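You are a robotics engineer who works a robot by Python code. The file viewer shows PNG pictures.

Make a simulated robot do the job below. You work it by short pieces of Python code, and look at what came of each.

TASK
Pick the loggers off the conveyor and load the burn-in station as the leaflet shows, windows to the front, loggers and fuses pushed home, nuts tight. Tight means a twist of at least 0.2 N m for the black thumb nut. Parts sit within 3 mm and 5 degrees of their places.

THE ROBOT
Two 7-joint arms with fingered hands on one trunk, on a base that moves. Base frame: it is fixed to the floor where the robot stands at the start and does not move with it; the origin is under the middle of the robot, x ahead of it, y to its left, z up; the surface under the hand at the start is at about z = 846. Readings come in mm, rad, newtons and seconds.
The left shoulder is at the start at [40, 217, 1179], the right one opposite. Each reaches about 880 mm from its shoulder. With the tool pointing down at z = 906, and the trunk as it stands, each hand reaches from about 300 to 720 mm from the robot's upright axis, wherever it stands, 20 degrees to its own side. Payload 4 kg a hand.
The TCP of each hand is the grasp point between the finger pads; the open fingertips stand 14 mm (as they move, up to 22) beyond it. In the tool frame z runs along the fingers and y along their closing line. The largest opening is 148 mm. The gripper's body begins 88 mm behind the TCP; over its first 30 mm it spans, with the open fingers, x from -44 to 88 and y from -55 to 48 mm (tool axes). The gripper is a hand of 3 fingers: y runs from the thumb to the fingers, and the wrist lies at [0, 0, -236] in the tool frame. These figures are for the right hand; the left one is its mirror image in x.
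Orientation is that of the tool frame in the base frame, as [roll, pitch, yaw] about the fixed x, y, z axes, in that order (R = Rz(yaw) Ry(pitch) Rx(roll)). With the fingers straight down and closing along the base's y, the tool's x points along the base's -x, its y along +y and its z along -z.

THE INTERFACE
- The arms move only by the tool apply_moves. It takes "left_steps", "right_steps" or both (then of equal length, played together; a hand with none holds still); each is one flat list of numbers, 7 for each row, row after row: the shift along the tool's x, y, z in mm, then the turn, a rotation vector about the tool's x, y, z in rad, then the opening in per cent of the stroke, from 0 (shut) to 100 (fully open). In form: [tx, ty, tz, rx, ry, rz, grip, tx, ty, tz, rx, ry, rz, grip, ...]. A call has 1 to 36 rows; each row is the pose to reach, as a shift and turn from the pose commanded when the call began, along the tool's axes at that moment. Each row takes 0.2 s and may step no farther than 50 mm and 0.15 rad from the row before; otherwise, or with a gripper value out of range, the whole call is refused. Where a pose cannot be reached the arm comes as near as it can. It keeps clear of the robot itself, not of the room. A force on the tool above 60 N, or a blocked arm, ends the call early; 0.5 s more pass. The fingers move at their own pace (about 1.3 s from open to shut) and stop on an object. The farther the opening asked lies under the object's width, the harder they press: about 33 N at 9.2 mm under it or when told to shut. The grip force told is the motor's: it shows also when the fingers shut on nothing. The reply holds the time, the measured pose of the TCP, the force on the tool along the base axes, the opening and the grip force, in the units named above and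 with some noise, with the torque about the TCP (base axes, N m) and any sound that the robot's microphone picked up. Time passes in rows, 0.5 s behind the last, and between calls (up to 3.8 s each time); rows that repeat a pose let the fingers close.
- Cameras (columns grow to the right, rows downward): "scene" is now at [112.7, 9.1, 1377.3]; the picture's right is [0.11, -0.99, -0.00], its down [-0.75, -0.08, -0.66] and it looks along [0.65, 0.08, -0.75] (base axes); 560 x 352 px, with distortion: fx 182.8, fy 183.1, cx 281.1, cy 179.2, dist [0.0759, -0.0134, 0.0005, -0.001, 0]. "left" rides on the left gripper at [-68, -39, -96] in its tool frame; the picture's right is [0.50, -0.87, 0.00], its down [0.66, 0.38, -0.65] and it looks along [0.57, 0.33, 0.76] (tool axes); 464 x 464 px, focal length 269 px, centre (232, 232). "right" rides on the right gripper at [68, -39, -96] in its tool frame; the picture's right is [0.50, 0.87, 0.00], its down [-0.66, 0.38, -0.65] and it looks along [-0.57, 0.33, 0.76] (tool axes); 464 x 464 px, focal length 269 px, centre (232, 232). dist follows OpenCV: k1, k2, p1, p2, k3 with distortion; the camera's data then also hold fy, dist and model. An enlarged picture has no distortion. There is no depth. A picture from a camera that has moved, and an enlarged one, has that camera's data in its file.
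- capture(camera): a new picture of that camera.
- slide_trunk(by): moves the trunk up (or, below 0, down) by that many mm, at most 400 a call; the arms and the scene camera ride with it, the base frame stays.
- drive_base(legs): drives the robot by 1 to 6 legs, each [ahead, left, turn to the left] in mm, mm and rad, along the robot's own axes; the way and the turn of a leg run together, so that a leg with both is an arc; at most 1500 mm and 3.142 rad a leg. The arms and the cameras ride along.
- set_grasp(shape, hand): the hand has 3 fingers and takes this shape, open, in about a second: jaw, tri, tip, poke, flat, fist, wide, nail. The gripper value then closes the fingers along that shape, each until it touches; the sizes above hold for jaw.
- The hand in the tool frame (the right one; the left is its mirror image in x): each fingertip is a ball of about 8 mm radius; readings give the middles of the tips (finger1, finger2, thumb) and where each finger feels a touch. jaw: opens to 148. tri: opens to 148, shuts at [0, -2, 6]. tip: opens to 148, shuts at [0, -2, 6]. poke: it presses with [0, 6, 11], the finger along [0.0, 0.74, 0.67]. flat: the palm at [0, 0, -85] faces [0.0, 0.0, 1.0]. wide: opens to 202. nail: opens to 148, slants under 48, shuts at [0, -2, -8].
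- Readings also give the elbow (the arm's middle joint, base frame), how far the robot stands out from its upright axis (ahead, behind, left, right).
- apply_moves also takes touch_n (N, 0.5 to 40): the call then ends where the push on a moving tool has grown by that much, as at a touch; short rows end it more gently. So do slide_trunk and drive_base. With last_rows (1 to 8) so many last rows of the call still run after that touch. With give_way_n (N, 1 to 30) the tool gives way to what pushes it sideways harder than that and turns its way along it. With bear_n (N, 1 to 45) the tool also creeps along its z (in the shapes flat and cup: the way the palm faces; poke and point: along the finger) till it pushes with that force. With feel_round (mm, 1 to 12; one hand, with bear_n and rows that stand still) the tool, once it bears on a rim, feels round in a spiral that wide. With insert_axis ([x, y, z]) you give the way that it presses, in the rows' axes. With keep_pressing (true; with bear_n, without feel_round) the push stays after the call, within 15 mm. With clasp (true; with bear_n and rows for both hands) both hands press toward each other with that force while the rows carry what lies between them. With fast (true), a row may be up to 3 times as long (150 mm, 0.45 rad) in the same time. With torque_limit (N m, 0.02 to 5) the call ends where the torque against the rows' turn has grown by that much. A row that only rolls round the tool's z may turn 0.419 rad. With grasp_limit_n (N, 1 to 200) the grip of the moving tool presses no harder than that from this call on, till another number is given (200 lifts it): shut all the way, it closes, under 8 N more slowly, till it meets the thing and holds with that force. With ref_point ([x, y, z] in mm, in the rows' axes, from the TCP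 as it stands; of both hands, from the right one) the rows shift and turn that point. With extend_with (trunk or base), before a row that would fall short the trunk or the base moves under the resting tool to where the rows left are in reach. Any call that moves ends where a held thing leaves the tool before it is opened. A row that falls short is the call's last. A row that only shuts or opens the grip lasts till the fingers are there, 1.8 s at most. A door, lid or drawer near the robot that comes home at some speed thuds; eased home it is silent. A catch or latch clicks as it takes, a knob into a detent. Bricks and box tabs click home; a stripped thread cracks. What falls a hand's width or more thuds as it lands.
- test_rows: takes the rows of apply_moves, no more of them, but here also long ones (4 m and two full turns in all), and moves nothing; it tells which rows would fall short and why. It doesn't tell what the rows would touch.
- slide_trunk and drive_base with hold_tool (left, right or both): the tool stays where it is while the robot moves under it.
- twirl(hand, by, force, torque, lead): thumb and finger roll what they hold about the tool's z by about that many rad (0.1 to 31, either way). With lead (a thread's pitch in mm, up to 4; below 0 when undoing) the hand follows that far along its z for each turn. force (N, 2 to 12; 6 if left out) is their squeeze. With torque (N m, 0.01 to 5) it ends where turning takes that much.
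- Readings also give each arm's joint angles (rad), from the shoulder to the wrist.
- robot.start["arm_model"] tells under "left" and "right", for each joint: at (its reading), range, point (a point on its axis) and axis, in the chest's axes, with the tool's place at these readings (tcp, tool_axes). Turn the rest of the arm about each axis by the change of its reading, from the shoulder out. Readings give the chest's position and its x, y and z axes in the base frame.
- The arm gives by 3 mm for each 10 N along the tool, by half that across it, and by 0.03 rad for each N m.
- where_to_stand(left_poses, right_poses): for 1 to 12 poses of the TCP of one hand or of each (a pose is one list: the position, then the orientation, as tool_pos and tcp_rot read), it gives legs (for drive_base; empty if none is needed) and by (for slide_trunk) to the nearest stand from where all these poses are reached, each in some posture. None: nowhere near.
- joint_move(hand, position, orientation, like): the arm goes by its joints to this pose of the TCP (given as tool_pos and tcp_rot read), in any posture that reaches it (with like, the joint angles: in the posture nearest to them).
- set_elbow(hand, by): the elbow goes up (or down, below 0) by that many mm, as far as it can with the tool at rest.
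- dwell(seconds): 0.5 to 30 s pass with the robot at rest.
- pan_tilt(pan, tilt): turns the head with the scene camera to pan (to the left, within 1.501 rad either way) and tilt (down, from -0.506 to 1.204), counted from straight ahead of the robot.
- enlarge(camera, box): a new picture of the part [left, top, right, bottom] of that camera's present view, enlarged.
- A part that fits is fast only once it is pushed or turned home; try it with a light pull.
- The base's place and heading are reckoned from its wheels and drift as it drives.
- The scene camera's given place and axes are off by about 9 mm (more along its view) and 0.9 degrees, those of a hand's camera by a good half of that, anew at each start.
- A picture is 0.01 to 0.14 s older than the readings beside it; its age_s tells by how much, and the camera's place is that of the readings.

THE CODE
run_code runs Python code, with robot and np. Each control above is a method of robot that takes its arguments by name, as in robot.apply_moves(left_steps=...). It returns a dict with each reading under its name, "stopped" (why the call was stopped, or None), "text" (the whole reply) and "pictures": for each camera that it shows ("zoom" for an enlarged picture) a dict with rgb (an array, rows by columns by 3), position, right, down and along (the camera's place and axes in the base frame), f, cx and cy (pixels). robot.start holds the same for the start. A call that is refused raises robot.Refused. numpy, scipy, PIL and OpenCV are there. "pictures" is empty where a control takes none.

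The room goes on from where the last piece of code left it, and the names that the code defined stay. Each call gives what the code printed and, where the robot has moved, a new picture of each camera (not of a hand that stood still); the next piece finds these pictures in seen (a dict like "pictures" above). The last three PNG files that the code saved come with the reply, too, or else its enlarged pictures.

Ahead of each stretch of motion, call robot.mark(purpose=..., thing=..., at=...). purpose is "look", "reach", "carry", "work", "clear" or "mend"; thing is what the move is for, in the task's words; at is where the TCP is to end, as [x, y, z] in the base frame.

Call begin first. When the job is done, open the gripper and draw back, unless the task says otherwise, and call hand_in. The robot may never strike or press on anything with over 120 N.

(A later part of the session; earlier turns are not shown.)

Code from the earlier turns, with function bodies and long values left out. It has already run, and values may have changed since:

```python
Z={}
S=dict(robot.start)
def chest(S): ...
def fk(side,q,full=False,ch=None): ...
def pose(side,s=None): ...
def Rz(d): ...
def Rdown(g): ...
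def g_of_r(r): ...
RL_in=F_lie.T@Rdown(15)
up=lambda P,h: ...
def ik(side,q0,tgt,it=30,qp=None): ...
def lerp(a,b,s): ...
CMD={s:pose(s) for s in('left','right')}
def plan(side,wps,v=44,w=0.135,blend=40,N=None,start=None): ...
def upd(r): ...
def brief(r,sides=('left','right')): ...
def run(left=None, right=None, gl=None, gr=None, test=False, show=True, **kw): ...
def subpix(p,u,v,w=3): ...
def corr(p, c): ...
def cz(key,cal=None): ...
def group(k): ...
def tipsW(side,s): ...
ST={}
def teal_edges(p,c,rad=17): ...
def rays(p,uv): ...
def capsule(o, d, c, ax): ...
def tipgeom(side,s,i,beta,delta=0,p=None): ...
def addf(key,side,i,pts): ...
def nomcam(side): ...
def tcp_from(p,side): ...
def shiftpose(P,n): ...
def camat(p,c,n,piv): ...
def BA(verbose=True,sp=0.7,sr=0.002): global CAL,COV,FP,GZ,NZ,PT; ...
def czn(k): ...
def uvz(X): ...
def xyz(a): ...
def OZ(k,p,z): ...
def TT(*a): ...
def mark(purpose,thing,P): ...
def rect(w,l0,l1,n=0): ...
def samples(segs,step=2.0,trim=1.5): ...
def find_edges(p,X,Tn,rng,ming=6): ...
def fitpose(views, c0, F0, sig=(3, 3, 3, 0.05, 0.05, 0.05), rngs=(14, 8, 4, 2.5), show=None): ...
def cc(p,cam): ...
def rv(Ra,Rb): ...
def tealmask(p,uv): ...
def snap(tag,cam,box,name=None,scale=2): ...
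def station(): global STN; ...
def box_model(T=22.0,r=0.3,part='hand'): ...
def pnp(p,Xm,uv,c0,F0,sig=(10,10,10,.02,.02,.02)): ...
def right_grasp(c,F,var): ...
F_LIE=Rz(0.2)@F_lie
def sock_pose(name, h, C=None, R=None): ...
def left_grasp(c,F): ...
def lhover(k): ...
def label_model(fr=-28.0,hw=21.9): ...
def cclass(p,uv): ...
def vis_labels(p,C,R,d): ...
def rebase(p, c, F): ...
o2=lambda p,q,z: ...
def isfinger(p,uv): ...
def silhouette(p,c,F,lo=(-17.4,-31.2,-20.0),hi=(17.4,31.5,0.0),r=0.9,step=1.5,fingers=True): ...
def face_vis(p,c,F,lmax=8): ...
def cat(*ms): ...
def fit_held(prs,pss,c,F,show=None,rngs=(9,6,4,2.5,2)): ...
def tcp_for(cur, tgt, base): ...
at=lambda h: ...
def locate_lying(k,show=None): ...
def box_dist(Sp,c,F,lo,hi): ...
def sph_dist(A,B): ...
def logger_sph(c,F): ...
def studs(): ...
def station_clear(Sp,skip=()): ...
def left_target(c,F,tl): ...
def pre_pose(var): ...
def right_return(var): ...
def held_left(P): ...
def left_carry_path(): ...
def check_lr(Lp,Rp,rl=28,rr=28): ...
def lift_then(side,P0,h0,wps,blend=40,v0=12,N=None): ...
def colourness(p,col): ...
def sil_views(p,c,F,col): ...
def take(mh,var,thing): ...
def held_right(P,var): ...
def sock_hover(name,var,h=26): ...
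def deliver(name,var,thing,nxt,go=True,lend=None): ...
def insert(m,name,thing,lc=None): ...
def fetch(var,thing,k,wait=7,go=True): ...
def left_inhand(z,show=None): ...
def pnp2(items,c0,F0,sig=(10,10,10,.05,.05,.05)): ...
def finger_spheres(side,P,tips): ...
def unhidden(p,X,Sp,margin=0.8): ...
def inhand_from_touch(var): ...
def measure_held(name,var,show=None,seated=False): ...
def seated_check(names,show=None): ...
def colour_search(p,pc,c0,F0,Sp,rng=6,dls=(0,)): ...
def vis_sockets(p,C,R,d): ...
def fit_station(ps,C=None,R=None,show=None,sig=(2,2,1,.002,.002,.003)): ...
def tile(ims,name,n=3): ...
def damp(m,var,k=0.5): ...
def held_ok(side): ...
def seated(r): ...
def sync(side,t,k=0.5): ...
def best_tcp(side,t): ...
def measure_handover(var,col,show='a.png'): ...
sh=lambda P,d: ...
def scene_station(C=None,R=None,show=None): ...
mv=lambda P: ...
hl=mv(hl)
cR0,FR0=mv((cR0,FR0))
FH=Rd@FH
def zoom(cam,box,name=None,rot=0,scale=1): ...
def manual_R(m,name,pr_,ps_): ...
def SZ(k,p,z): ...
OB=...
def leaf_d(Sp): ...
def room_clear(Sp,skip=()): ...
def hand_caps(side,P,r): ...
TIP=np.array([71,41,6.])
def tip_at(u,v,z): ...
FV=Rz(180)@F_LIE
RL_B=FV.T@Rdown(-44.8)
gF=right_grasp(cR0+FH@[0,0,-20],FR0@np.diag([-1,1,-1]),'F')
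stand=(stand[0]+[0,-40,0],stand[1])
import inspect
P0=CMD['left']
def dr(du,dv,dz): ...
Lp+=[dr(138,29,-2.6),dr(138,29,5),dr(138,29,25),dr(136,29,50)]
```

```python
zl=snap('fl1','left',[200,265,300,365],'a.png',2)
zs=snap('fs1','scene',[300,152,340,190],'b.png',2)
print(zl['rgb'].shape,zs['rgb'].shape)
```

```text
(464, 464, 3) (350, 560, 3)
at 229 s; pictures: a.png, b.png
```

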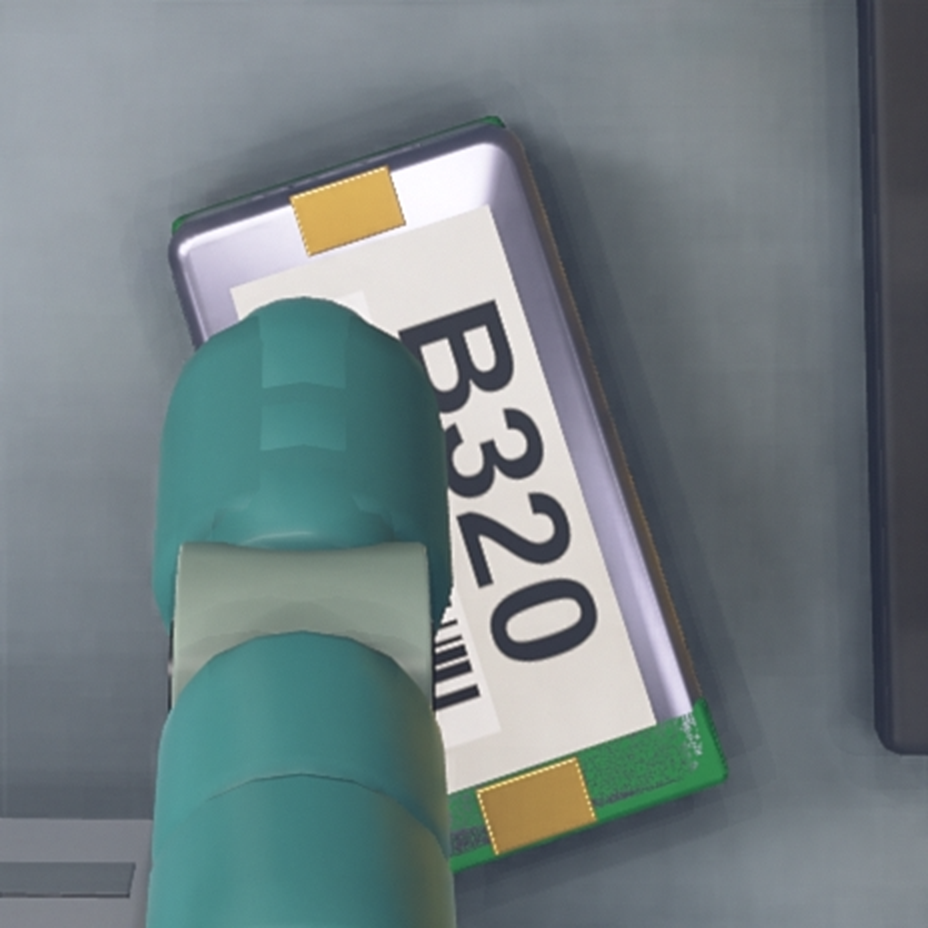

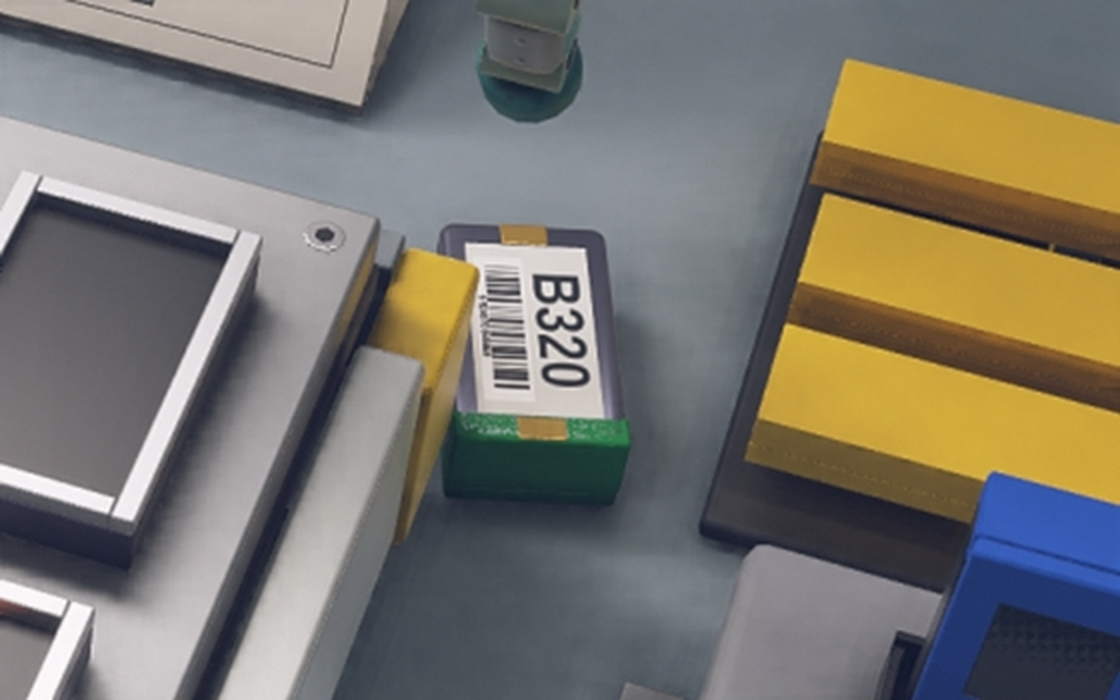

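```python
far=np.mean([SZ('fl1',p,866) for p in [(291,199),(388,166)]],0);near=np.mean([SZ('fl1',p,866) for p in [(597,820),(495,854)]],0)
print(far,near,np.linalg.norm(far-near),SZ('fl1',(727,775),866),SZ('fl1',(656,722),866),SZ('fl1',(488,206),866),SZ('fl1',(231,289),866))
print('scene',SZ('fs1',(523,226),866),SZ('fs1',(541,439),866))
cen=(far+near)/2;ang=np.degrees(np.arctan2(*(far-near)[[1,0]]));print(cen,ang)
print(F_LIE,FV,RL_B,RL_in,sep='\n')
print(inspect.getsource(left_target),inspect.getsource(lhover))
print(hl,FH,cR0,FR0,stand,gF,sep='\n')
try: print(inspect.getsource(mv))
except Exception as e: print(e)
```

```text
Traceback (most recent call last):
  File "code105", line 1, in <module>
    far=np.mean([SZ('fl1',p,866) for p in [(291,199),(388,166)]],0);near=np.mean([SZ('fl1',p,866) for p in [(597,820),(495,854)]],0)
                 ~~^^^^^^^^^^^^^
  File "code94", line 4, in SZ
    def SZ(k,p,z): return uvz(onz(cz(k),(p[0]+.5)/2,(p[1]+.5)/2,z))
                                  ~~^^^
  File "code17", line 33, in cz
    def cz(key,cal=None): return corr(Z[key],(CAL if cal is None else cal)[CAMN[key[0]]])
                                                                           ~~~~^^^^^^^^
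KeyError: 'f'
at 229 s; pictures: none, as the robot has not moved
```

```python
Z['lf1']=Z['fl1'];ST['lf1']=ST['fl1'];Z['sf1']=Z['fs1'];ST['sf1']=ST['fs1']
far=np.mean([SZ('lf1',p,866) for p in [(291,199),(388,166)]],0);near=np.mean([SZ('lf1',p,866) for p in [(597,820),(495,854)]],0)
print(far,near,np.linalg.norm(far-near),SZ('lf1',(727,775),866),SZ('lf1',(656,722),866),SZ('lf1',(488,206),866),SZ('lf1',(231,289),866))
print('scene',SZ('sf1',(523,226),866),SZ('sf1',(541,439),866))
cen=(far+near)/2;ang=np.degrees(np.arctan2(*(far-near)[[1,0]]));print(cen,ang)
print(F_LIE,FV,RL_B,RL_in,sep='\n')
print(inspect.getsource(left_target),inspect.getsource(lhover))
print(hl,FH,cR0,FR0,stand,gF,sep='\n')
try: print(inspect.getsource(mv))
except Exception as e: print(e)
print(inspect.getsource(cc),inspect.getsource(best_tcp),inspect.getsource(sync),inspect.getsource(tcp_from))
```

```text
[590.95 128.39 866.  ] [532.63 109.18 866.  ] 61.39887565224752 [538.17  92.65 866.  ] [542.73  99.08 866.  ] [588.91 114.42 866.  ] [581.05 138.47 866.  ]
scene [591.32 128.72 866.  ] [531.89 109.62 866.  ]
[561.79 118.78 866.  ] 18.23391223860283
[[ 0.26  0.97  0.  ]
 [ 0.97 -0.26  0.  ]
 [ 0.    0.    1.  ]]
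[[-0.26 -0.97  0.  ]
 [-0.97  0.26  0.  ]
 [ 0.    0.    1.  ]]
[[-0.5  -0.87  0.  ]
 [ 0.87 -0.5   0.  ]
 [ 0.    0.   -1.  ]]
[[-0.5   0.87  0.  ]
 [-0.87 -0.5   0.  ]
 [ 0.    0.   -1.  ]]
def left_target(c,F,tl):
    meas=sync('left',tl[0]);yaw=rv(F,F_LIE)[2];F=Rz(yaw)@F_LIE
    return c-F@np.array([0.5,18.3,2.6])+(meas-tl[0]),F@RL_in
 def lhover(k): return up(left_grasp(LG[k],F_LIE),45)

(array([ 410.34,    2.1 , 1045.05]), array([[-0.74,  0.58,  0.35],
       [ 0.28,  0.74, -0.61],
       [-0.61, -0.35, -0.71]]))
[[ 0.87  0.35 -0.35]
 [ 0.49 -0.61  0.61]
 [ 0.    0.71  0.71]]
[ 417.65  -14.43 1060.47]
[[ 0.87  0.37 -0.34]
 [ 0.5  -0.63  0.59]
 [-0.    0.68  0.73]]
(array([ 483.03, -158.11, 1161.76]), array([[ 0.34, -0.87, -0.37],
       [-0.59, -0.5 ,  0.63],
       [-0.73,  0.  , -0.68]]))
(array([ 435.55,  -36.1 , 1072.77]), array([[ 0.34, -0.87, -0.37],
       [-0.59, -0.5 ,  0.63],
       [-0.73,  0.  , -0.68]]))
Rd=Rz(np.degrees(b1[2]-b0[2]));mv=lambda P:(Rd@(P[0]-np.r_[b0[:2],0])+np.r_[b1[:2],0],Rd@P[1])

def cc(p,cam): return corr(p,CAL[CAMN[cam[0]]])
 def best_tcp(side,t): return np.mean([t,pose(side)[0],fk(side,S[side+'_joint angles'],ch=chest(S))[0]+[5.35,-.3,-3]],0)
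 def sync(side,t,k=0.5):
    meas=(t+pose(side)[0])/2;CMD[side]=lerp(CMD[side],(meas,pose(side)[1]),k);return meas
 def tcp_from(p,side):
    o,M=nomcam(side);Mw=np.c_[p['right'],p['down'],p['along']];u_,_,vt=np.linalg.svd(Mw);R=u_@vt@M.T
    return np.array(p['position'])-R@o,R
at 229 s; pictures: none, as the robot has not moved
```

```python
print(S['stands out'],S['robot x, y, heading'],S['chest position'],S['chest axes'],S['trunk travel left (down, up)'],S['head pan, tilt'])
print(robot.start['arm_model']['left'])
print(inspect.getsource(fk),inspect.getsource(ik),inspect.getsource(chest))
FV2=Rz(ang)@FV;cF=xyz(cen);gB=(cF+FV2@[0,-16.5,-4],FV2@RL_B);print(gB,uvz(gB[0]))
print(OB)
```

```text
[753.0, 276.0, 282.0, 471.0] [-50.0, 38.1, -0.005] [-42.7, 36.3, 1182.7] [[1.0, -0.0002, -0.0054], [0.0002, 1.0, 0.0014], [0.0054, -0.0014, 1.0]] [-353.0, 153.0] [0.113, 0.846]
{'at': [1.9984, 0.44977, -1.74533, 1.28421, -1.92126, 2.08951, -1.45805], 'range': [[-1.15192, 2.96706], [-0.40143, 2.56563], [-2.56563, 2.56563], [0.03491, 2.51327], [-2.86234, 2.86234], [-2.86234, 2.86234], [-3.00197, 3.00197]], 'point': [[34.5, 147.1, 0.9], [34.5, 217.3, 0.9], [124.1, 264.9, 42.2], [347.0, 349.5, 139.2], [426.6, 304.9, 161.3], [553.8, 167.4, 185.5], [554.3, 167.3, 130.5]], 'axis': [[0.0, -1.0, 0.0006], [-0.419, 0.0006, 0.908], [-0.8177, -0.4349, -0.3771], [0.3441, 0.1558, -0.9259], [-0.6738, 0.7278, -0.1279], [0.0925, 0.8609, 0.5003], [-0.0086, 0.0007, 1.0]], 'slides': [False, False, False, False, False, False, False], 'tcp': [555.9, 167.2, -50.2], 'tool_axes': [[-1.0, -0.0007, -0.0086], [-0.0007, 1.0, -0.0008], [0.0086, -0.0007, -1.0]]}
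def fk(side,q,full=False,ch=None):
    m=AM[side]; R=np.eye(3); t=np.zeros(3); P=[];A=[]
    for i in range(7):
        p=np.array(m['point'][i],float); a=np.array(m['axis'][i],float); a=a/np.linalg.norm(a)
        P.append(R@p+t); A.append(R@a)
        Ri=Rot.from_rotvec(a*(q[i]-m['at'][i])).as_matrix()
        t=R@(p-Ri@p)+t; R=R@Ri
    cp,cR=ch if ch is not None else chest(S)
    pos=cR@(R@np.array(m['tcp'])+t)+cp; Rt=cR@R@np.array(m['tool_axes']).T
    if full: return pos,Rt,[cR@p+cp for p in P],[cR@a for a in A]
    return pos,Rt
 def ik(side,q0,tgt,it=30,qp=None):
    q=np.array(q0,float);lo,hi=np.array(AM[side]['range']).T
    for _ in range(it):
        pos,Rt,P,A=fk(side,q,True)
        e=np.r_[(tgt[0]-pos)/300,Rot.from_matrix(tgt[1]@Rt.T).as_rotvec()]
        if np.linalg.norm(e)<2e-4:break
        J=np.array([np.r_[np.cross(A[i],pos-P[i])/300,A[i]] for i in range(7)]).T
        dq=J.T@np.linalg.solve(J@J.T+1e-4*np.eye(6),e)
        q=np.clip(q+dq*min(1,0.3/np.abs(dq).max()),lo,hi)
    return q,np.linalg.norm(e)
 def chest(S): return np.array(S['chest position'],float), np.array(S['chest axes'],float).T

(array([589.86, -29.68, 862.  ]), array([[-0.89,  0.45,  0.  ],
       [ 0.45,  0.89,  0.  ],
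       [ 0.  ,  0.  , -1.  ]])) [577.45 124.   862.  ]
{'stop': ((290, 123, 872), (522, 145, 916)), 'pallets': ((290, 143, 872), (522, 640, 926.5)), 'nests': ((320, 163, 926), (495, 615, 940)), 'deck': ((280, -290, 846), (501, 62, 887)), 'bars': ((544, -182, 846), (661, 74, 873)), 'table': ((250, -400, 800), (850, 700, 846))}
at 229 s; pictures: none, as the robot has not moved
```

```python
def swd(side,P,b,dz=0):
    s=np.r_[b[:2],0]+Rz(np.degrees(b[2]))@[41.5,217.3 if side=='left' else -217.3,0]+[0,0,1183+dz]
    return np.linalg.norm(P[0]-P[1][:,2]*236-s)
D_=lambda u,v,z:(xyz([u,v,z]),Rdown(0))
T_={'Lpick':('left',gB),'Lpick+50':('left',up(gB,50)),'f3hov':('right',sock_hover('f3','F')),'f3in':('right',sock_hover('f3','F',0)),'f3+50':('right',sock_hover('f3','F',80)),
 'fuseF':('right',D_(322,-260,905)),'fuseF+30':('right',D_(322,-260,935)),'studF':('right',D_(322,-96,965)),'studF+30':('right',D_(322,-96,1000)),'bar3':('right',D_(646,-51,862)),'nut3':('right',D_(655,-235,858)),'fuse3':('right',D_(640,-275,870)),'Lbar3':('left',D_(646,20,862)),'LstudF':('left',D_(322,-96,965))}
for b in [(-50,38,0),(0,0,0),(-50,38,-.15),(-40,38,-.15),(-40,20,-.2),(-30,20,-.26),(-30,0,-.26),(-40,10,-.26),(-25,38,0),(-25,25,-.1)]:
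    print(b,{k:round(swd(s,P,np.array(b,float))) for k,(s,P) in T_.items()})
print(sock_hover('f3','F'))
z=zoom('scene',[0,0,560,352],'a.png',0,2)
```

```text
(-50, 38, 0) {'Lpick': 668, 'Lpick+50': 664, 'f3hov': 288, 'f3in': 287, 'f3+50': 298, 'fuseF': 299, 'fuseF+30': 296, 'studF': 295, 'studF+30': 299, 'bar3': 626, 'nut3': 626, 'fuse3': 615, 'Lbar3': 759, 'LstudF': 523}
(0, 0, 0) {'Lpick': 607, 'Lpick+50': 602, 'f3hov': 228, 'f3in': 227, 'f3+50': 241, 'fuseF': 237, 'fuseF+30': 234, 'studF': 249, 'studF+30': 254, 'bar3': 576, 'nut3': 567, 'fuse3': 554, 'Lbar3': 697, 'LstudF': 464}
(-50, 38, -0.15) {'Lpick': 636, 'Lpick+50': 631, 'f3hov': 317, 'f3in': 316, 'f3+50': 326, 'fuseF': 326, 'fuseF+30': 323, 'studF': 328, 'studF+30': 332, 'bar3': 659, 'nut3': 655, 'fuse3': 643, 'Lbar3': 728, 'LstudF': 498}
(-40, 38, -0.15) {'Lpick': 627, 'Lpick+50': 622, 'f3hov': 308, 'f3in': 307, 'f3+50': 317, 'fuseF': 317, 'fuseF+30': 314, 'studF': 318, 'studF+30': 322, 'bar3': 649, 'nut3': 646, 'fuse3': 634, 'Lbar3': 720, 'LstudF': 493}
(-40, 20, -0.2) {'Lpick': 608, 'Lpick+50': 603, 'f3hov': 313, 'f3in': 312, 'f3+50': 322, 'fuseF': 319, 'fuseF+30': 316, 'studF': 330, 'studF+30': 334, 'bar3': 659, 'nut3': 651, 'fuse3': 637, 'Lbar3': 699, 'LstudF': 469}
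(-30, 20, -0.26) {'Lpick': 586, 'Lpick+50': 581, 'f3hov': 316, 'f3in': 315, 'f3+50': 325, 'fuseF': 322, 'fuseF+30': 319, 'studF': 333, 'studF+30': 337, 'bar3': 662, 'nut3': 654, 'fuse3': 641, 'Lbar3': 678, 'LstudF': 453}
(-30, 0, -0.26) {'Lpick': 578, 'Lpick+50': 573, 'f3hov': 311, 'f3in': 310, 'f3+50': 321, 'fuseF': 314, 'fuseF+30': 311, 'studF': 335, 'studF+30': 339, 'bar3': 662, 'nut3': 648, 'fuse3': 634, 'Lbar3': 667, 'LstudF': 436}
(-40, 10, -0.26) {'Lpick': 591, 'Lpick+50': 586, 'f3hov': 323, 'f3in': 322, 'f3+50': 332, 'fuseF': 327, 'fuseF+30': 324, 'studF': 344, 'studF+30': 348, 'bar3': 672, 'nut3': 661, 'fuse3': 646, 'Lbar3': 681, 'LstudF': 449}
(-25, 38, 0) {'Lpick': 646, 'Lpick+50': 641, 'f3hov': 265, 'f3in': 264, 'f3+50': 276, 'fuseF': 278, 'fuseF+30': 275, 'studF': 270, 'studF+30': 275, 'bar3': 601, 'nut3': 603, 'fuse3': 592, 'Lbar3': 738, 'LstudF': 509}
(-25, 25, -0.1) {'Lpick': 619, 'Lpick+50': 614, 'f3hov': 279, 'f3in': 278, 'f3+50': 290, 'fuseF': 288, 'fuseF+30': 286, 'studF': 293, 'studF+30': 297, 'bar3': 622, 'nut3': 618, 'fuse3': 606, 'Lbar3': 711, 'LstudF': 482}
(array([ 257.55, -286.1 ,  973.41]), array([[-0.97,  0.25,  0.  ],
       [ 0.25,  0.97,  0.  ],
       [ 0.  ,  0.  , -1.  ]]))
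at 229 s; pictures: a.png
```

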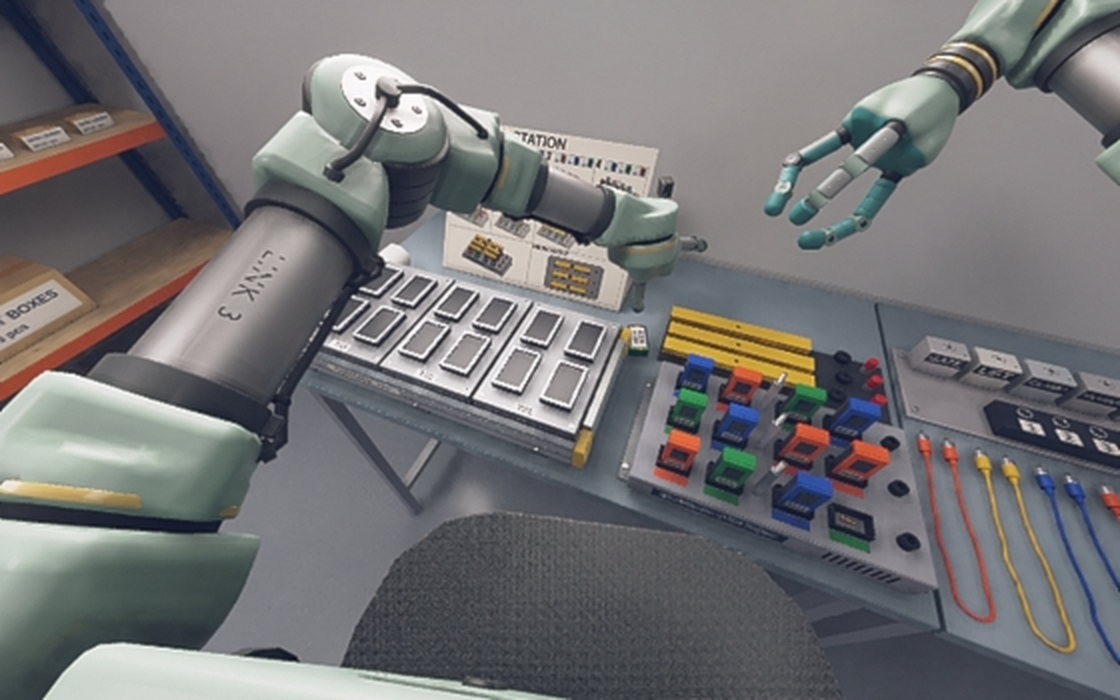

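```python
b0=np.array(S['robot x, y, heading'],float)
mark('mend','green logger',CMD['left'])
r=robot.drive_base(legs=[[22,-12,-0.105]],hold_tool='left');upd(r)
b1=np.array(S['robot x, y, heading'],float);print(b0,b1,r['stopped'])
Rd=Rz(np.degrees(b1[2]-b0[2]));mv=lambda P:(Rd@(P[0]-np.r_[b0[:2],0])+np.r_[b1[:2],0],Rd@P[1])
hl=mv(hl);FH=Rd@FH;cR0,FR0=mv((cR0,FR0));stand=mv(stand);gF=mv(gF);CMD['right']=mv(CMD['right'])
brief(r);print(r['text'][:600])
```

```text
[-50.    38.1   -0.01] [-27.1  25.8  -0.1] None
t 231.0 stopped: None
  left [642.5 -32.6 984.2] err [-0.37  5.19 -1.5 ] [-0.12 -0.25 -0.01] F [-0.2, 0.2, 0.6] T [0.02, 0.01, 0.02] op 147.1 gf 0.0 tips [[-71.3, 40.9, 5.1], [70.9, 41.1, 6.6], [-0.6, -82.4, 5.8]]
  right [ 479.5 -221.7 1163.5] err [-4.67 -0.07  1.74] [ 0.08 -0.14 -0.01] F [0.0, 0.5, 0.5] T [-0.01, -0.02, -0.01] op 41.5 gf 0.1 tips [[23.5, 13.8, 6.4], [-24.7, 14.1, 6.0], [0.4, -29.0, 5.2]]
time_s: 231.0
left_tool_pos: [642.5, -32.6, 984.2]
left_tcp_rot: [-2.619, 0.711, -2.678]
left_ft_force: [-0.2, 0.2, 0.6]
left_ft_torque: [0.02, 0.01, 0.02]
left_opening: 147.1
left_gripper_force: 0.0
left_shape: jaw
left_fingertips: [[-71.3, 40.9, 5.1], [70.9, 41.1, 6.6], [-0.6, -82.4, 5.8]]
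left_joint angles: [1.901, 0.175, -2.206, 1.637, -2.573, 1.023, 0.454]
left_elbow: [388.0, 241.1, 1282.1]
right_tool_pos: [479.5, -221.7, 1163.5]
right_tcp_rot: [-3.141, 0.817, -1.146]
right_ft_force: [0.0, 0.5, 0.5]
right_ft_torque: [-0.01, -0.02, -0.01]
right_opening: 41.5
right_gripper_force: 0.1
right_
at 231 s; pictures: scene, right
```

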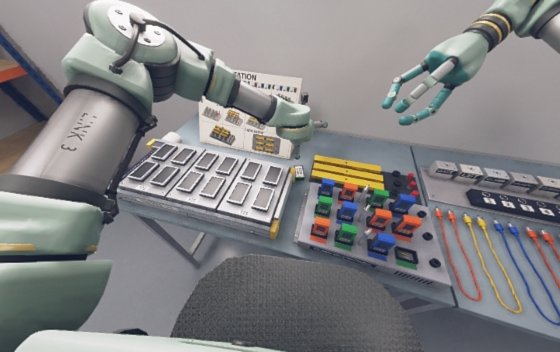

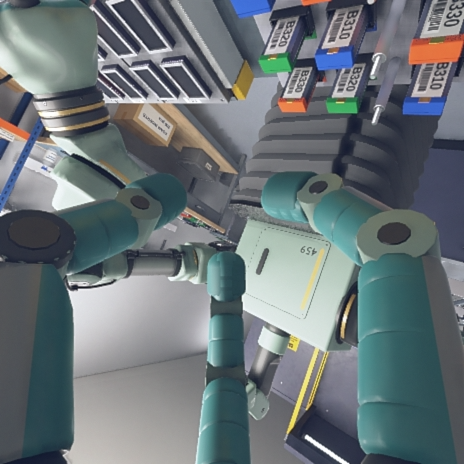

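```python
CMD['left']=lerp(CMD['left'],pose('left'),.7);CMD['right']=lerp(CMD['right'],pose('right'),.7)
SBOX=[292,176,457,288]
hv=up(gB,42)
Lp=plan('left',[(np.r_[(CMD['left'][0][:2]*.45+hv[0][:2]*.55),960],lerp(CMD['left'],hv,.7)[1]),hv],blend=25)
rs=np.interp(range(len(Lp)),[0,4],[75,36])
print(len(Lp),[room_clear(hand_caps('left',P,r_)) for P,r_ in zip(Lp,rs)],[room_clear(hand_caps('left',up(gB,h),36),('table',)) for h in (20,10,0)])
rt=run(Lp+[gB],None,g_of_r(36),None,test=True)
```

```text
11 [('pallets', 33), ('pallets', 35), ('pallets', 38), ('leaflet', 41), ('leaflet', 45), ('pallets', 43), ('pallets', 38), ('pallets', 31), ('pallets', 19), ('pallets', 12), ('pallets', 9)] [('pallets', 0), ('pallets', 0), ('bars', -1)]
every row is in reach
at 231 s; pictures: scene
```

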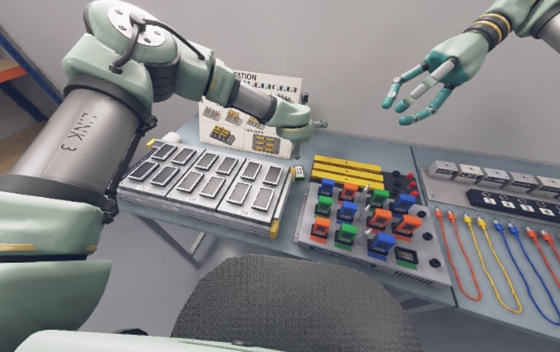

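```python
zl=snap('lf2','left',[110,220,350,460],'a.png',2)
zs=snap('sf2','scene',[265,150,335,200],'b.png',2)
```

```text
at 231 s; pictures: a.png, b.png
```

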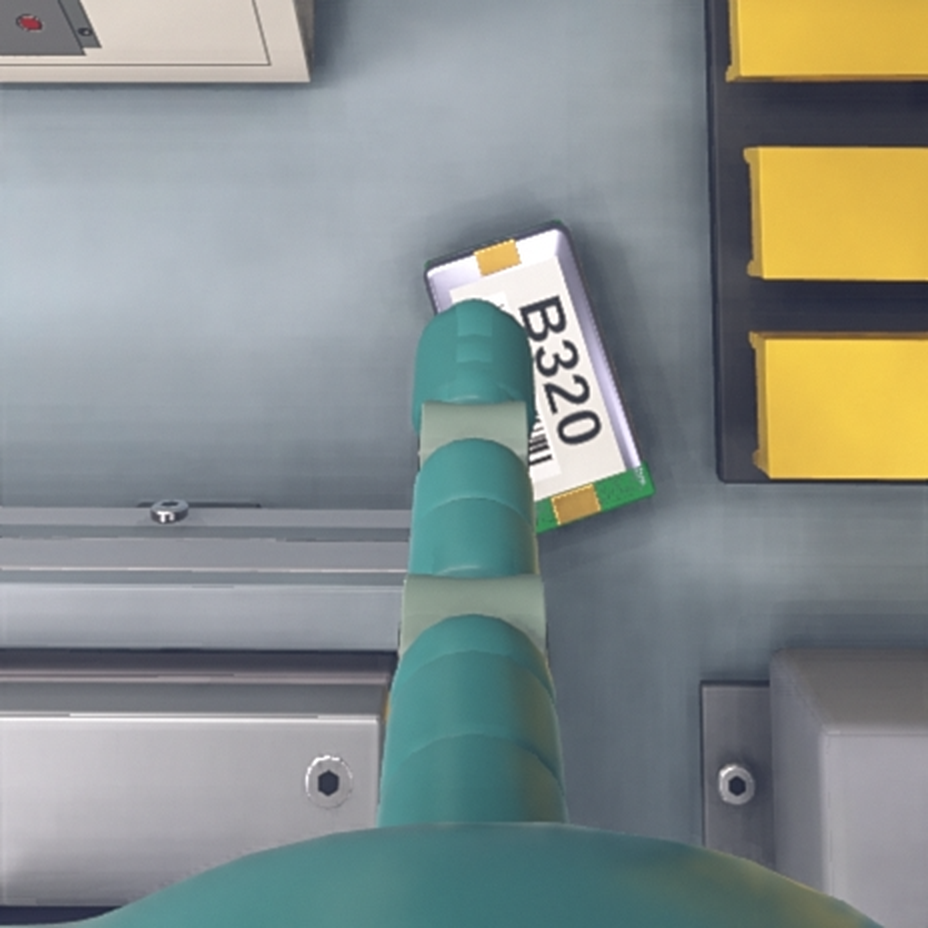

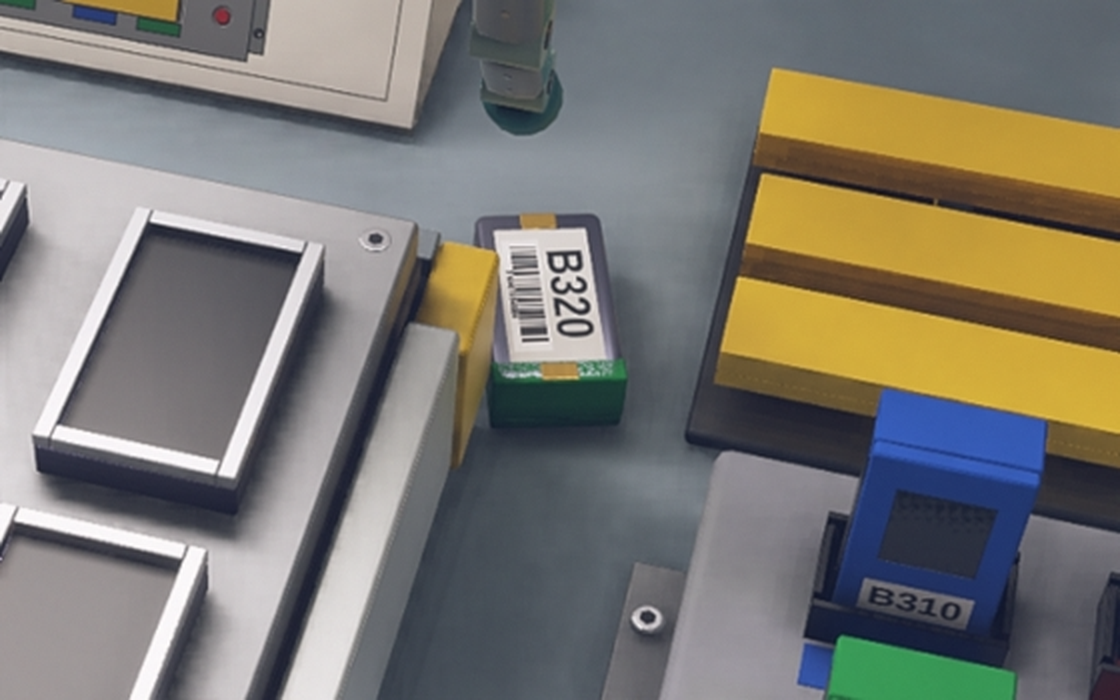

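```python
print('pallet far edge',SZ('lf2',(380,716),926),'rail top',SZ('lf2',(300,586),914),SZ('lf2',(300,650),914),'foot',SZ('lf2',(300,508),850))
print('bar1 end',SZ('lf2',(762,335),872.5),SZ('lf2',(768,478),872.5),'bar2',SZ('lf2',(758,148),872.5),SZ('lf2',(764,279),872.5),'tray',SZ('lf2',(720,480),850))
print('logger',SZ('lf2',(494,243),866),SZ('lf2',(579,518),866))
print('scene: pallet corner',SZ('sf2',(415,223),926),'rail corner',SZ('sf2',(440,234),914),'logger',SZ('sf2',(537,214),866),SZ('sf2',(559,379),866))
gB=(cF+FV2@[0,-18,-4],FV2@RL_B)
H=hand_caps('left',gB,34.5);print(np.c_[[uvz(h[:3]) for h in H[:36]],H[:36,3]].round(0))
```

```text
pallet far edge [521.09 147.38 926.  ] rail top [536.37 162.8  914.  ] [525.92 162.42 914.  ] foot [530.77 173.03 850.  ]
bar1 end [574.68  69.59 872.5 ] [544.75  69.05 872.5 ] bar2 [615.53  69.46 872.5 ] [586.72  68.84 872.5 ] tray [538.34  74.17 850.  ]
logger [593.43 128.41 866.  ] [534.12 109.09 866.  ]
scene: pallet corner [518.96 149.4  926.  ] rail corner [528.72 144.88 914.  ] logger [591.22 130.   866.  ] [531.77 110.71 866.  ]
[[553. 147. 856.   8.]
 [552. 149. 862.  10.]
 [550. 150. 868.  10.]
 [548. 151. 873.  10.]
 [547. 153. 879.  10.]
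 [544. 155. 886.  10.]
 [541. 158. 894.  10.]
 [538. 161. 901.  10.]
 [535. 163. 908.  11.]
 [540. 159. 918.  11.]
 [545. 155. 929.  11.]
 [549. 151. 940.  11.]
 [612. 135. 856.   8.]
 [614. 136. 862.  10.]
 [616. 137. 868.  10.]
 [618. 137. 873.  10.]
 [619. 138. 879.  10.]
 [623. 139. 886.  10.]
 [627. 140. 894.  10.]
 [631. 142. 901.  10.]
 [634. 143. 908.  11.]
 [628. 141. 918.  11.]
 [622. 139. 929.  11.]
 [616. 137. 940.  11.]
 [572.  91. 856.   8.]
 [572.  89. 862.  10.]
 [571.  87. 868.  10.]
 [571.  85. 873.  10.]
 [570.  83. 879.  10.]
 [570.  79. 886.  10.]
 [569.  75. 894.  10.]
 [568.  71. 901.  10.]
 [567.  67. 908.  11.]
 [568.  73. 918.  11.]
 [570.  80. 929.  11.]
 [571.  86. 940.  11.]]
at 231 s; pictures: none, as the robot has not moved
```

```python
OB['rail']=((515,143,846),(534,640,911));OB['pallets']=((290,146,872),(521,640,926.5));OB['bars']=((544,-182,846),(661,70,873))
cF=xyz([563,118.8,866]);GOFF=np.array([0,-27,-4.]);GROT=-6
gB=(cF+FV2@GOFF,Rz(GROT)@FV2@RL_B);hv=up(gB,40)
print(round(swd('left',gB,b1)),[room_clear(hand_caps('left',up(gB,h),34.5),('table',)) for h in (40,30,20,10,0)])
Lp=plan('left',[(np.r_[(CMD['left'][0][:2]*.45+hv[0][:2]*.55),955],lerp(CMD['left'],hv,.7)[1]),hv],blend=25)
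rs=np.interp(range(len(Lp)),[0,4],[75,36])
cl=[room_clear(hand_caps('left',P,r_)) for P,r_ in zip(Lp,rs)];print(len(Lp),cl)
rt=run(Lp+[gB],None,g_of_r(35),None,test=True)
if 'every row' in rt['text'] and min(c[1] for c in cl)>10:
    mark('mend','green logger',hv);r=run(Lp,None,g_of_r(35),None)
    zl=snap('lf3','left',[130,90,330,290],'a.png',2)
```

```text
631 [('rail', 17), ('rail', 14), ('rail', 10), ('rail', 6), ('rail', 4)]
11 [('rail', 32), ('rail', 36), ('leaflet', 36), ('leaflet', 37), ('leaflet', 40), ('leaflet', 39), ('leaflet', 38), ('rail', 34), ('rail', 24), ('rail', 18), ('rail', 16)]
every row is in reach
t 234.4 stopped: None
  left [601.9 -28.8 900.5] err [ 0.38  0.55 -1.5 ] [ 0.06  0.16 -0.18] F [0.5, 0.3, -0.3] T [-0.01, -0.02, 0.03] op 54.0 gf 0.0 tips [[-29.3, 17.7, 5.7], [30.0, 18.6, 5.7], [0.2, -35.3, 6.3]]
  + left joints allow a turn about the tool's z of : [1.222, -4.887]
at 234 s; pictures: scene, left, a.png
```

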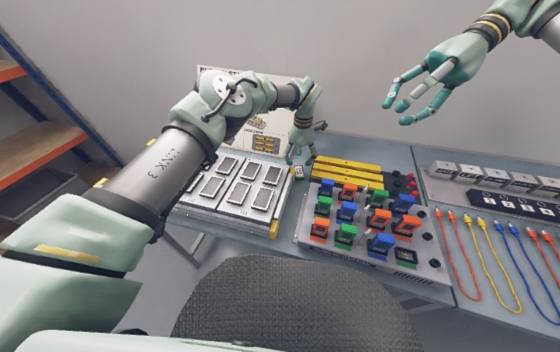

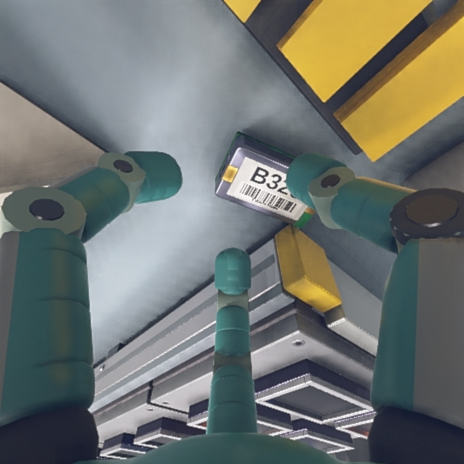

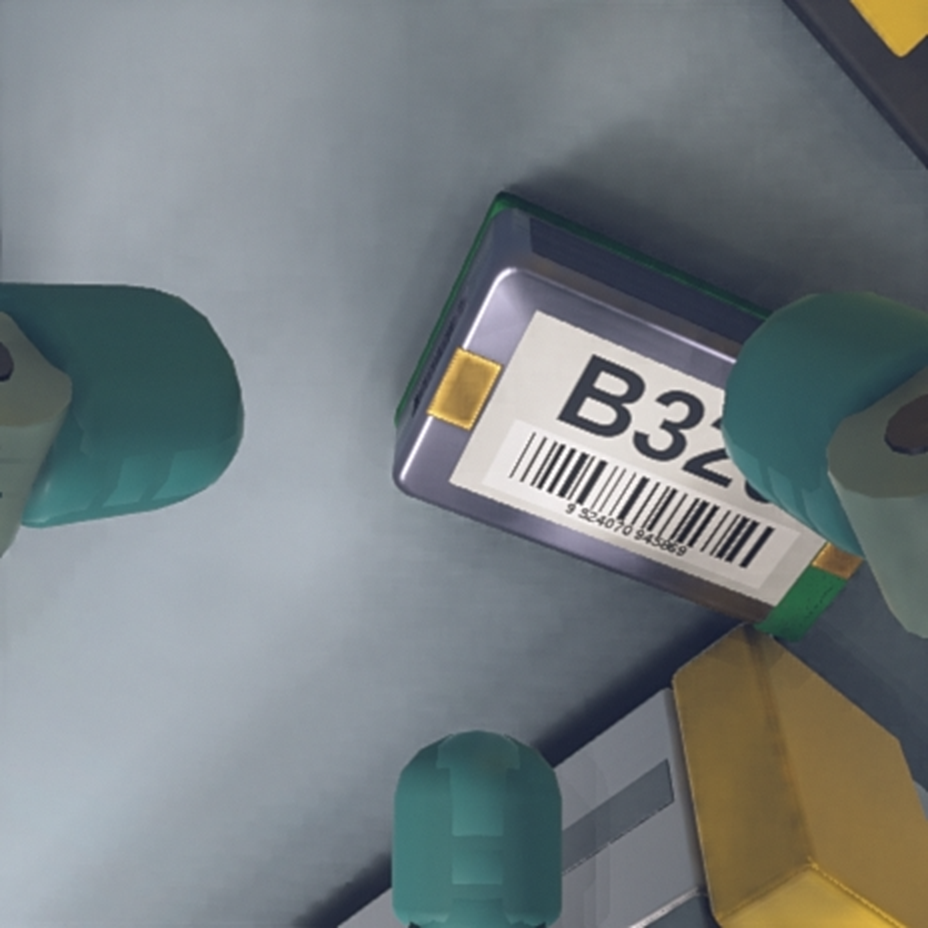

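```python
A_=dict(l1=((537,310),(488,206)),l2=((450,483),(231,289)),t1=((501,366),(405,223)),t2=((471,430),(309,255)),t3=((460,348),(388,166)),t4=((427,411),(291,199)))
for k,(p,q) in A_.items(): print(k,SZ('lf3',p,866),SZ('lf1',q,866),TT('lf3',p,'lf1',q))
print('label near-left',SZ('lf3',(775,606),866),'cap corner',SZ('lf3',(797,641),866),'bezel corner on table',SZ('lf3',(502,191),846.5),SZ('lf3',(502,191),848))
print('yellow top far corner',TT('lf3',(812,865),'sf2',(497,254)),'bottom',[SZ('lf3',(752,622),z) for z in(846,860,872)])
print('tcp',uvz(tcp_from(Z['lf3'],'left')[0]),uvz(pose('left')[0]),uvz(CMD['left'][0]))
z=snap('lf4','left',[150,200,400,450],'a.png',2)
```

```text
l1 [592.86 114.66 866.  ] [588.91 114.42 866.  ] (array([589.97, 115.09, 861.75]), 1.65)
l2 [584.59 138.91 866.  ] [581.05 138.47 866.  ] (array([582.1 , 139.43, 863.3 ]), 1.58)
t1 [591.05 122.61 866.  ] [587.27 122.21 866.  ] (array([588.37, 123.02, 862.52]), 1.65)
t2 [587.82 131.41 866.  ] [584.24 131.2  866.  ] (array([585.22, 132.05, 862.71]), 1.53)
t3 [596.18 124.17 866.  ] [592.52 123.83 866.  ] (array([593.7 , 124.61, 862.68]), 1.61)
t4 [593.54 133.09 866.  ] [589.38 132.94 866.  ] (array([590.65, 133.91, 862.18]), 1.79)
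label near-left [538.49 123.55 866.  ] cap corner [531.24 125.42 866.  ] bezel corner on table [600.01 112.61 846.5 ] [600.4  112.21 848.  ]
yellow top far corner (array([534.27, 130.47, 905.18]), 0.32) bottom [array([523.35, 135.78, 846.  ]), array([534.01, 129.98, 860.  ]), array([543.15, 125.02, 872.  ])]
tcp [588.9  127.93 901.01] [588.84 127.96 900.5 ] [588.61 127.34 902.  ]
at 234 s; pictures: a.png
```

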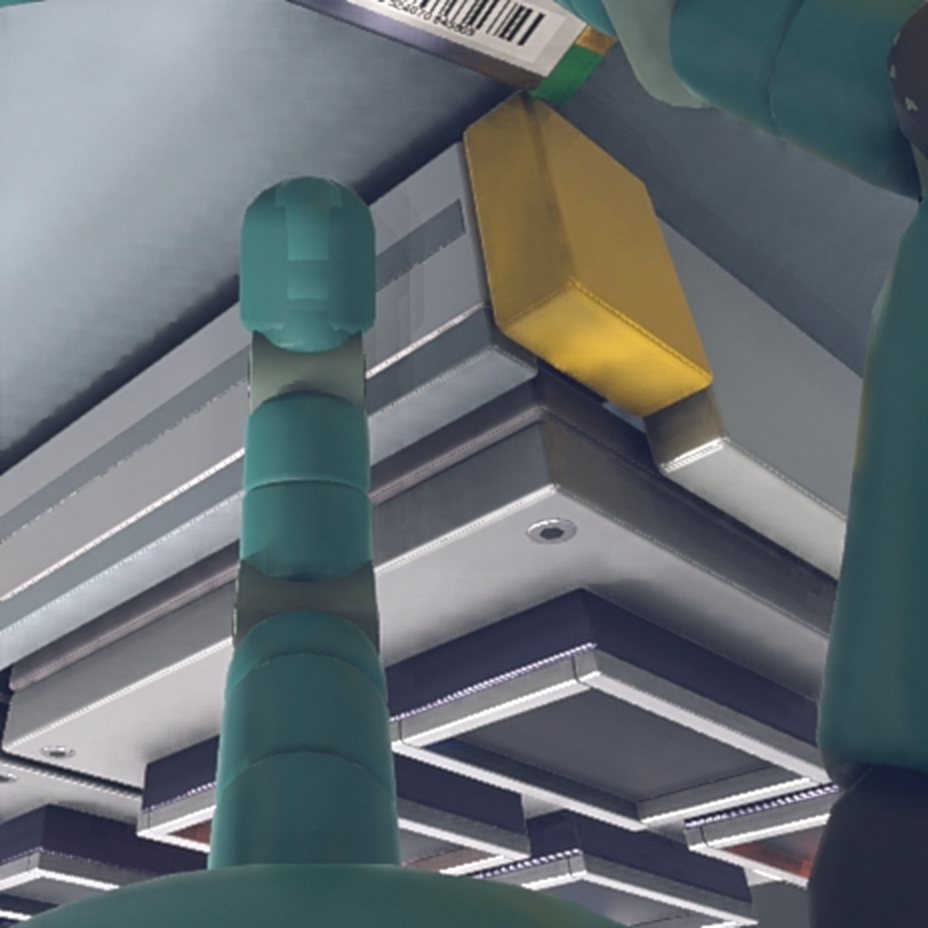

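```python
dW=lambda du,dv,dz: xyz([du,dv,dz])-xyz([0,0,0])
P0=CMD['left'];gB2=(P0[0]+dW(2.2,-0.4,-39.2),P0[1])
mark('mend','green logger',gB2)
Lp=[(P0[0]+dW(2.2,-.4,-h) ,P0[1]) for h in (7,15,23,30,35,39.2)]
r=run(Lp,None,g_of_r(35),None,touch_n=4)
if not r['stopped']:
    r=run([gB2],None,0,None,grasp_limit_n=20)
print(uvz(pose('left')[0]),S['left_touch'])
```

```text
t 236.4 stopped: None
  left [605.7 -29.7 861.2] err [ 2.16  0.6  -1.6 ] [ 0.06  0.16 -0.18] F [0.7, -0.6, -0.1] T [0.01, 0.04, -0.01] op 54.0 gf 0.1 tips [[-29.3, 17.7, 5.7], [30.0, 18.6, 5.7], [0.2, -35.3, 6.3]]
  + left joints allow a turn about the tool's z of : [1.047, -4.887]
t 237.7 stopped: None
  left [605.2 -30.  860.7] err [ 1.66  0.3  -2.1 ] [ 0.06  0.16 -0.18] F [0.1, 0.1, -0.7] T [-0.04, 0.03, 0.03] op 38.0 gf 0.0 tips [[-17.9, 10.8, 5.7], [25.9, 15.0, 5.8], [0.1, -30.1, 5.9]]
  + left_mean force : [-0.1, -0.1, 0.29]
  + left_touch : [None, None, [4.5, -24.7, 5.1]]
  + right_mean force : [-0.01, 0.05, -0.08]
  + left joints allow a turn about the tool's z of : [1.047, -4.887]
[592.34 127.66 860.7 ] [None, None, [4.5, -24.7, 5.1]]
at 238 s; pictures: scene, left
```

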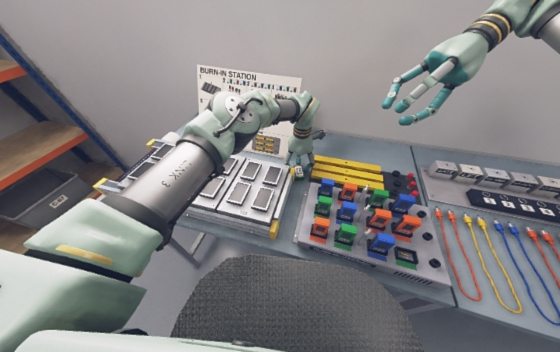

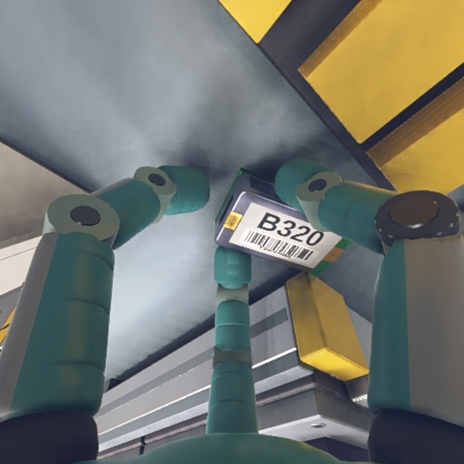

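```python
r=robot.capture(camera='left');print({k:v for k,v in r.items() if k.startswith('left') or k=='time_s'})
upd(r);z=snap('lf5','left',[150,130,380,310],'a.png',2)
```

```text
{}
at 238 s; pictures: a.png
```

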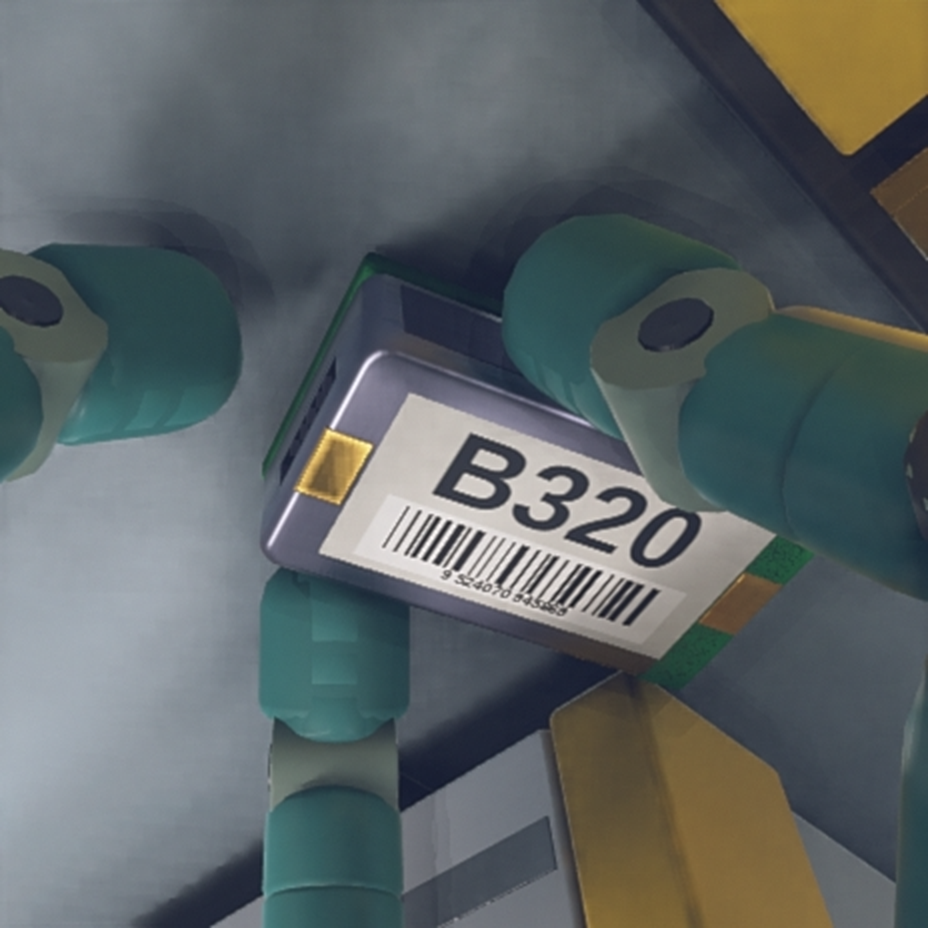

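```python
r=robot.dwell(seconds=0.9);upd(r);brief(r,['left'])
```

```text
t 238.6 stopped: None
  left [605.3 -29.9 860.8] err [ 1.76  0.4  -2.  ] [ 0.06  0.16 -0.18] F [0.2, -1.2, 0.7] T [-0.04, -0.02, -0.02] op 31.1 gf 3.5 tips [[-7.5, 5.2, 5.9], [26.3, 15.0, 5.7], [0.1, -30.1, 5.9]]
  + left_mean force : [0.22, -0.13, 0.16]
  + left_touch : [[-3.2, 0.1, 6.9], None, [5.0, -23.4, 6.2]]
  + right_mean force : [0.28, -0.13, 0.27]
at 239 s; pictures: scene, left
```

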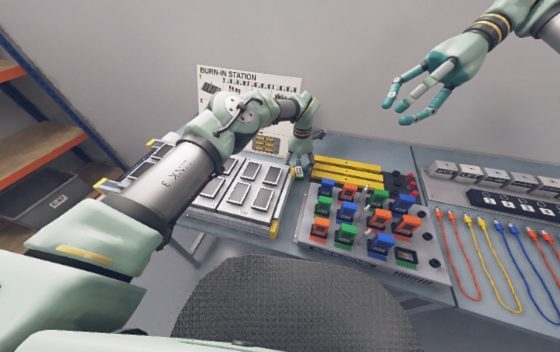

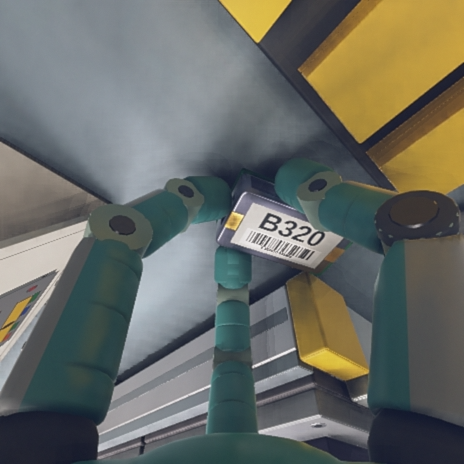

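```python
r=robot.dwell(seconds=0.6);upd(r);brief(r,['left']);z=snap('lf5','left',[150,130,380,310],'a.png',2)
```

```text
t 239.2 stopped: None
  left [605.2 -30.2 860.8] err [ 1.66  0.1  -2.  ] [ 0.06  0.16 -0.07] F [-0.9, -2.3, -0.4] T [0.02, 0.08, 0.08] op 30.1 gf 17.3 tips [[-4.8, 2.6, 4.2], [22.6, 14.0, 5.3], [-0.1, -27.2, 5.3]]
  + left_mean force : [0.22, -0.48, 0.33]
  + left_touch : [[-1.0, 0.1, 4.7], [20.1, 9.7, 5.1], [3.1, -23.3, 6.3]]
  + right_mean force : [-0.24, -0.18, -0.26]
at 239 s; pictures: scene, a.png
```

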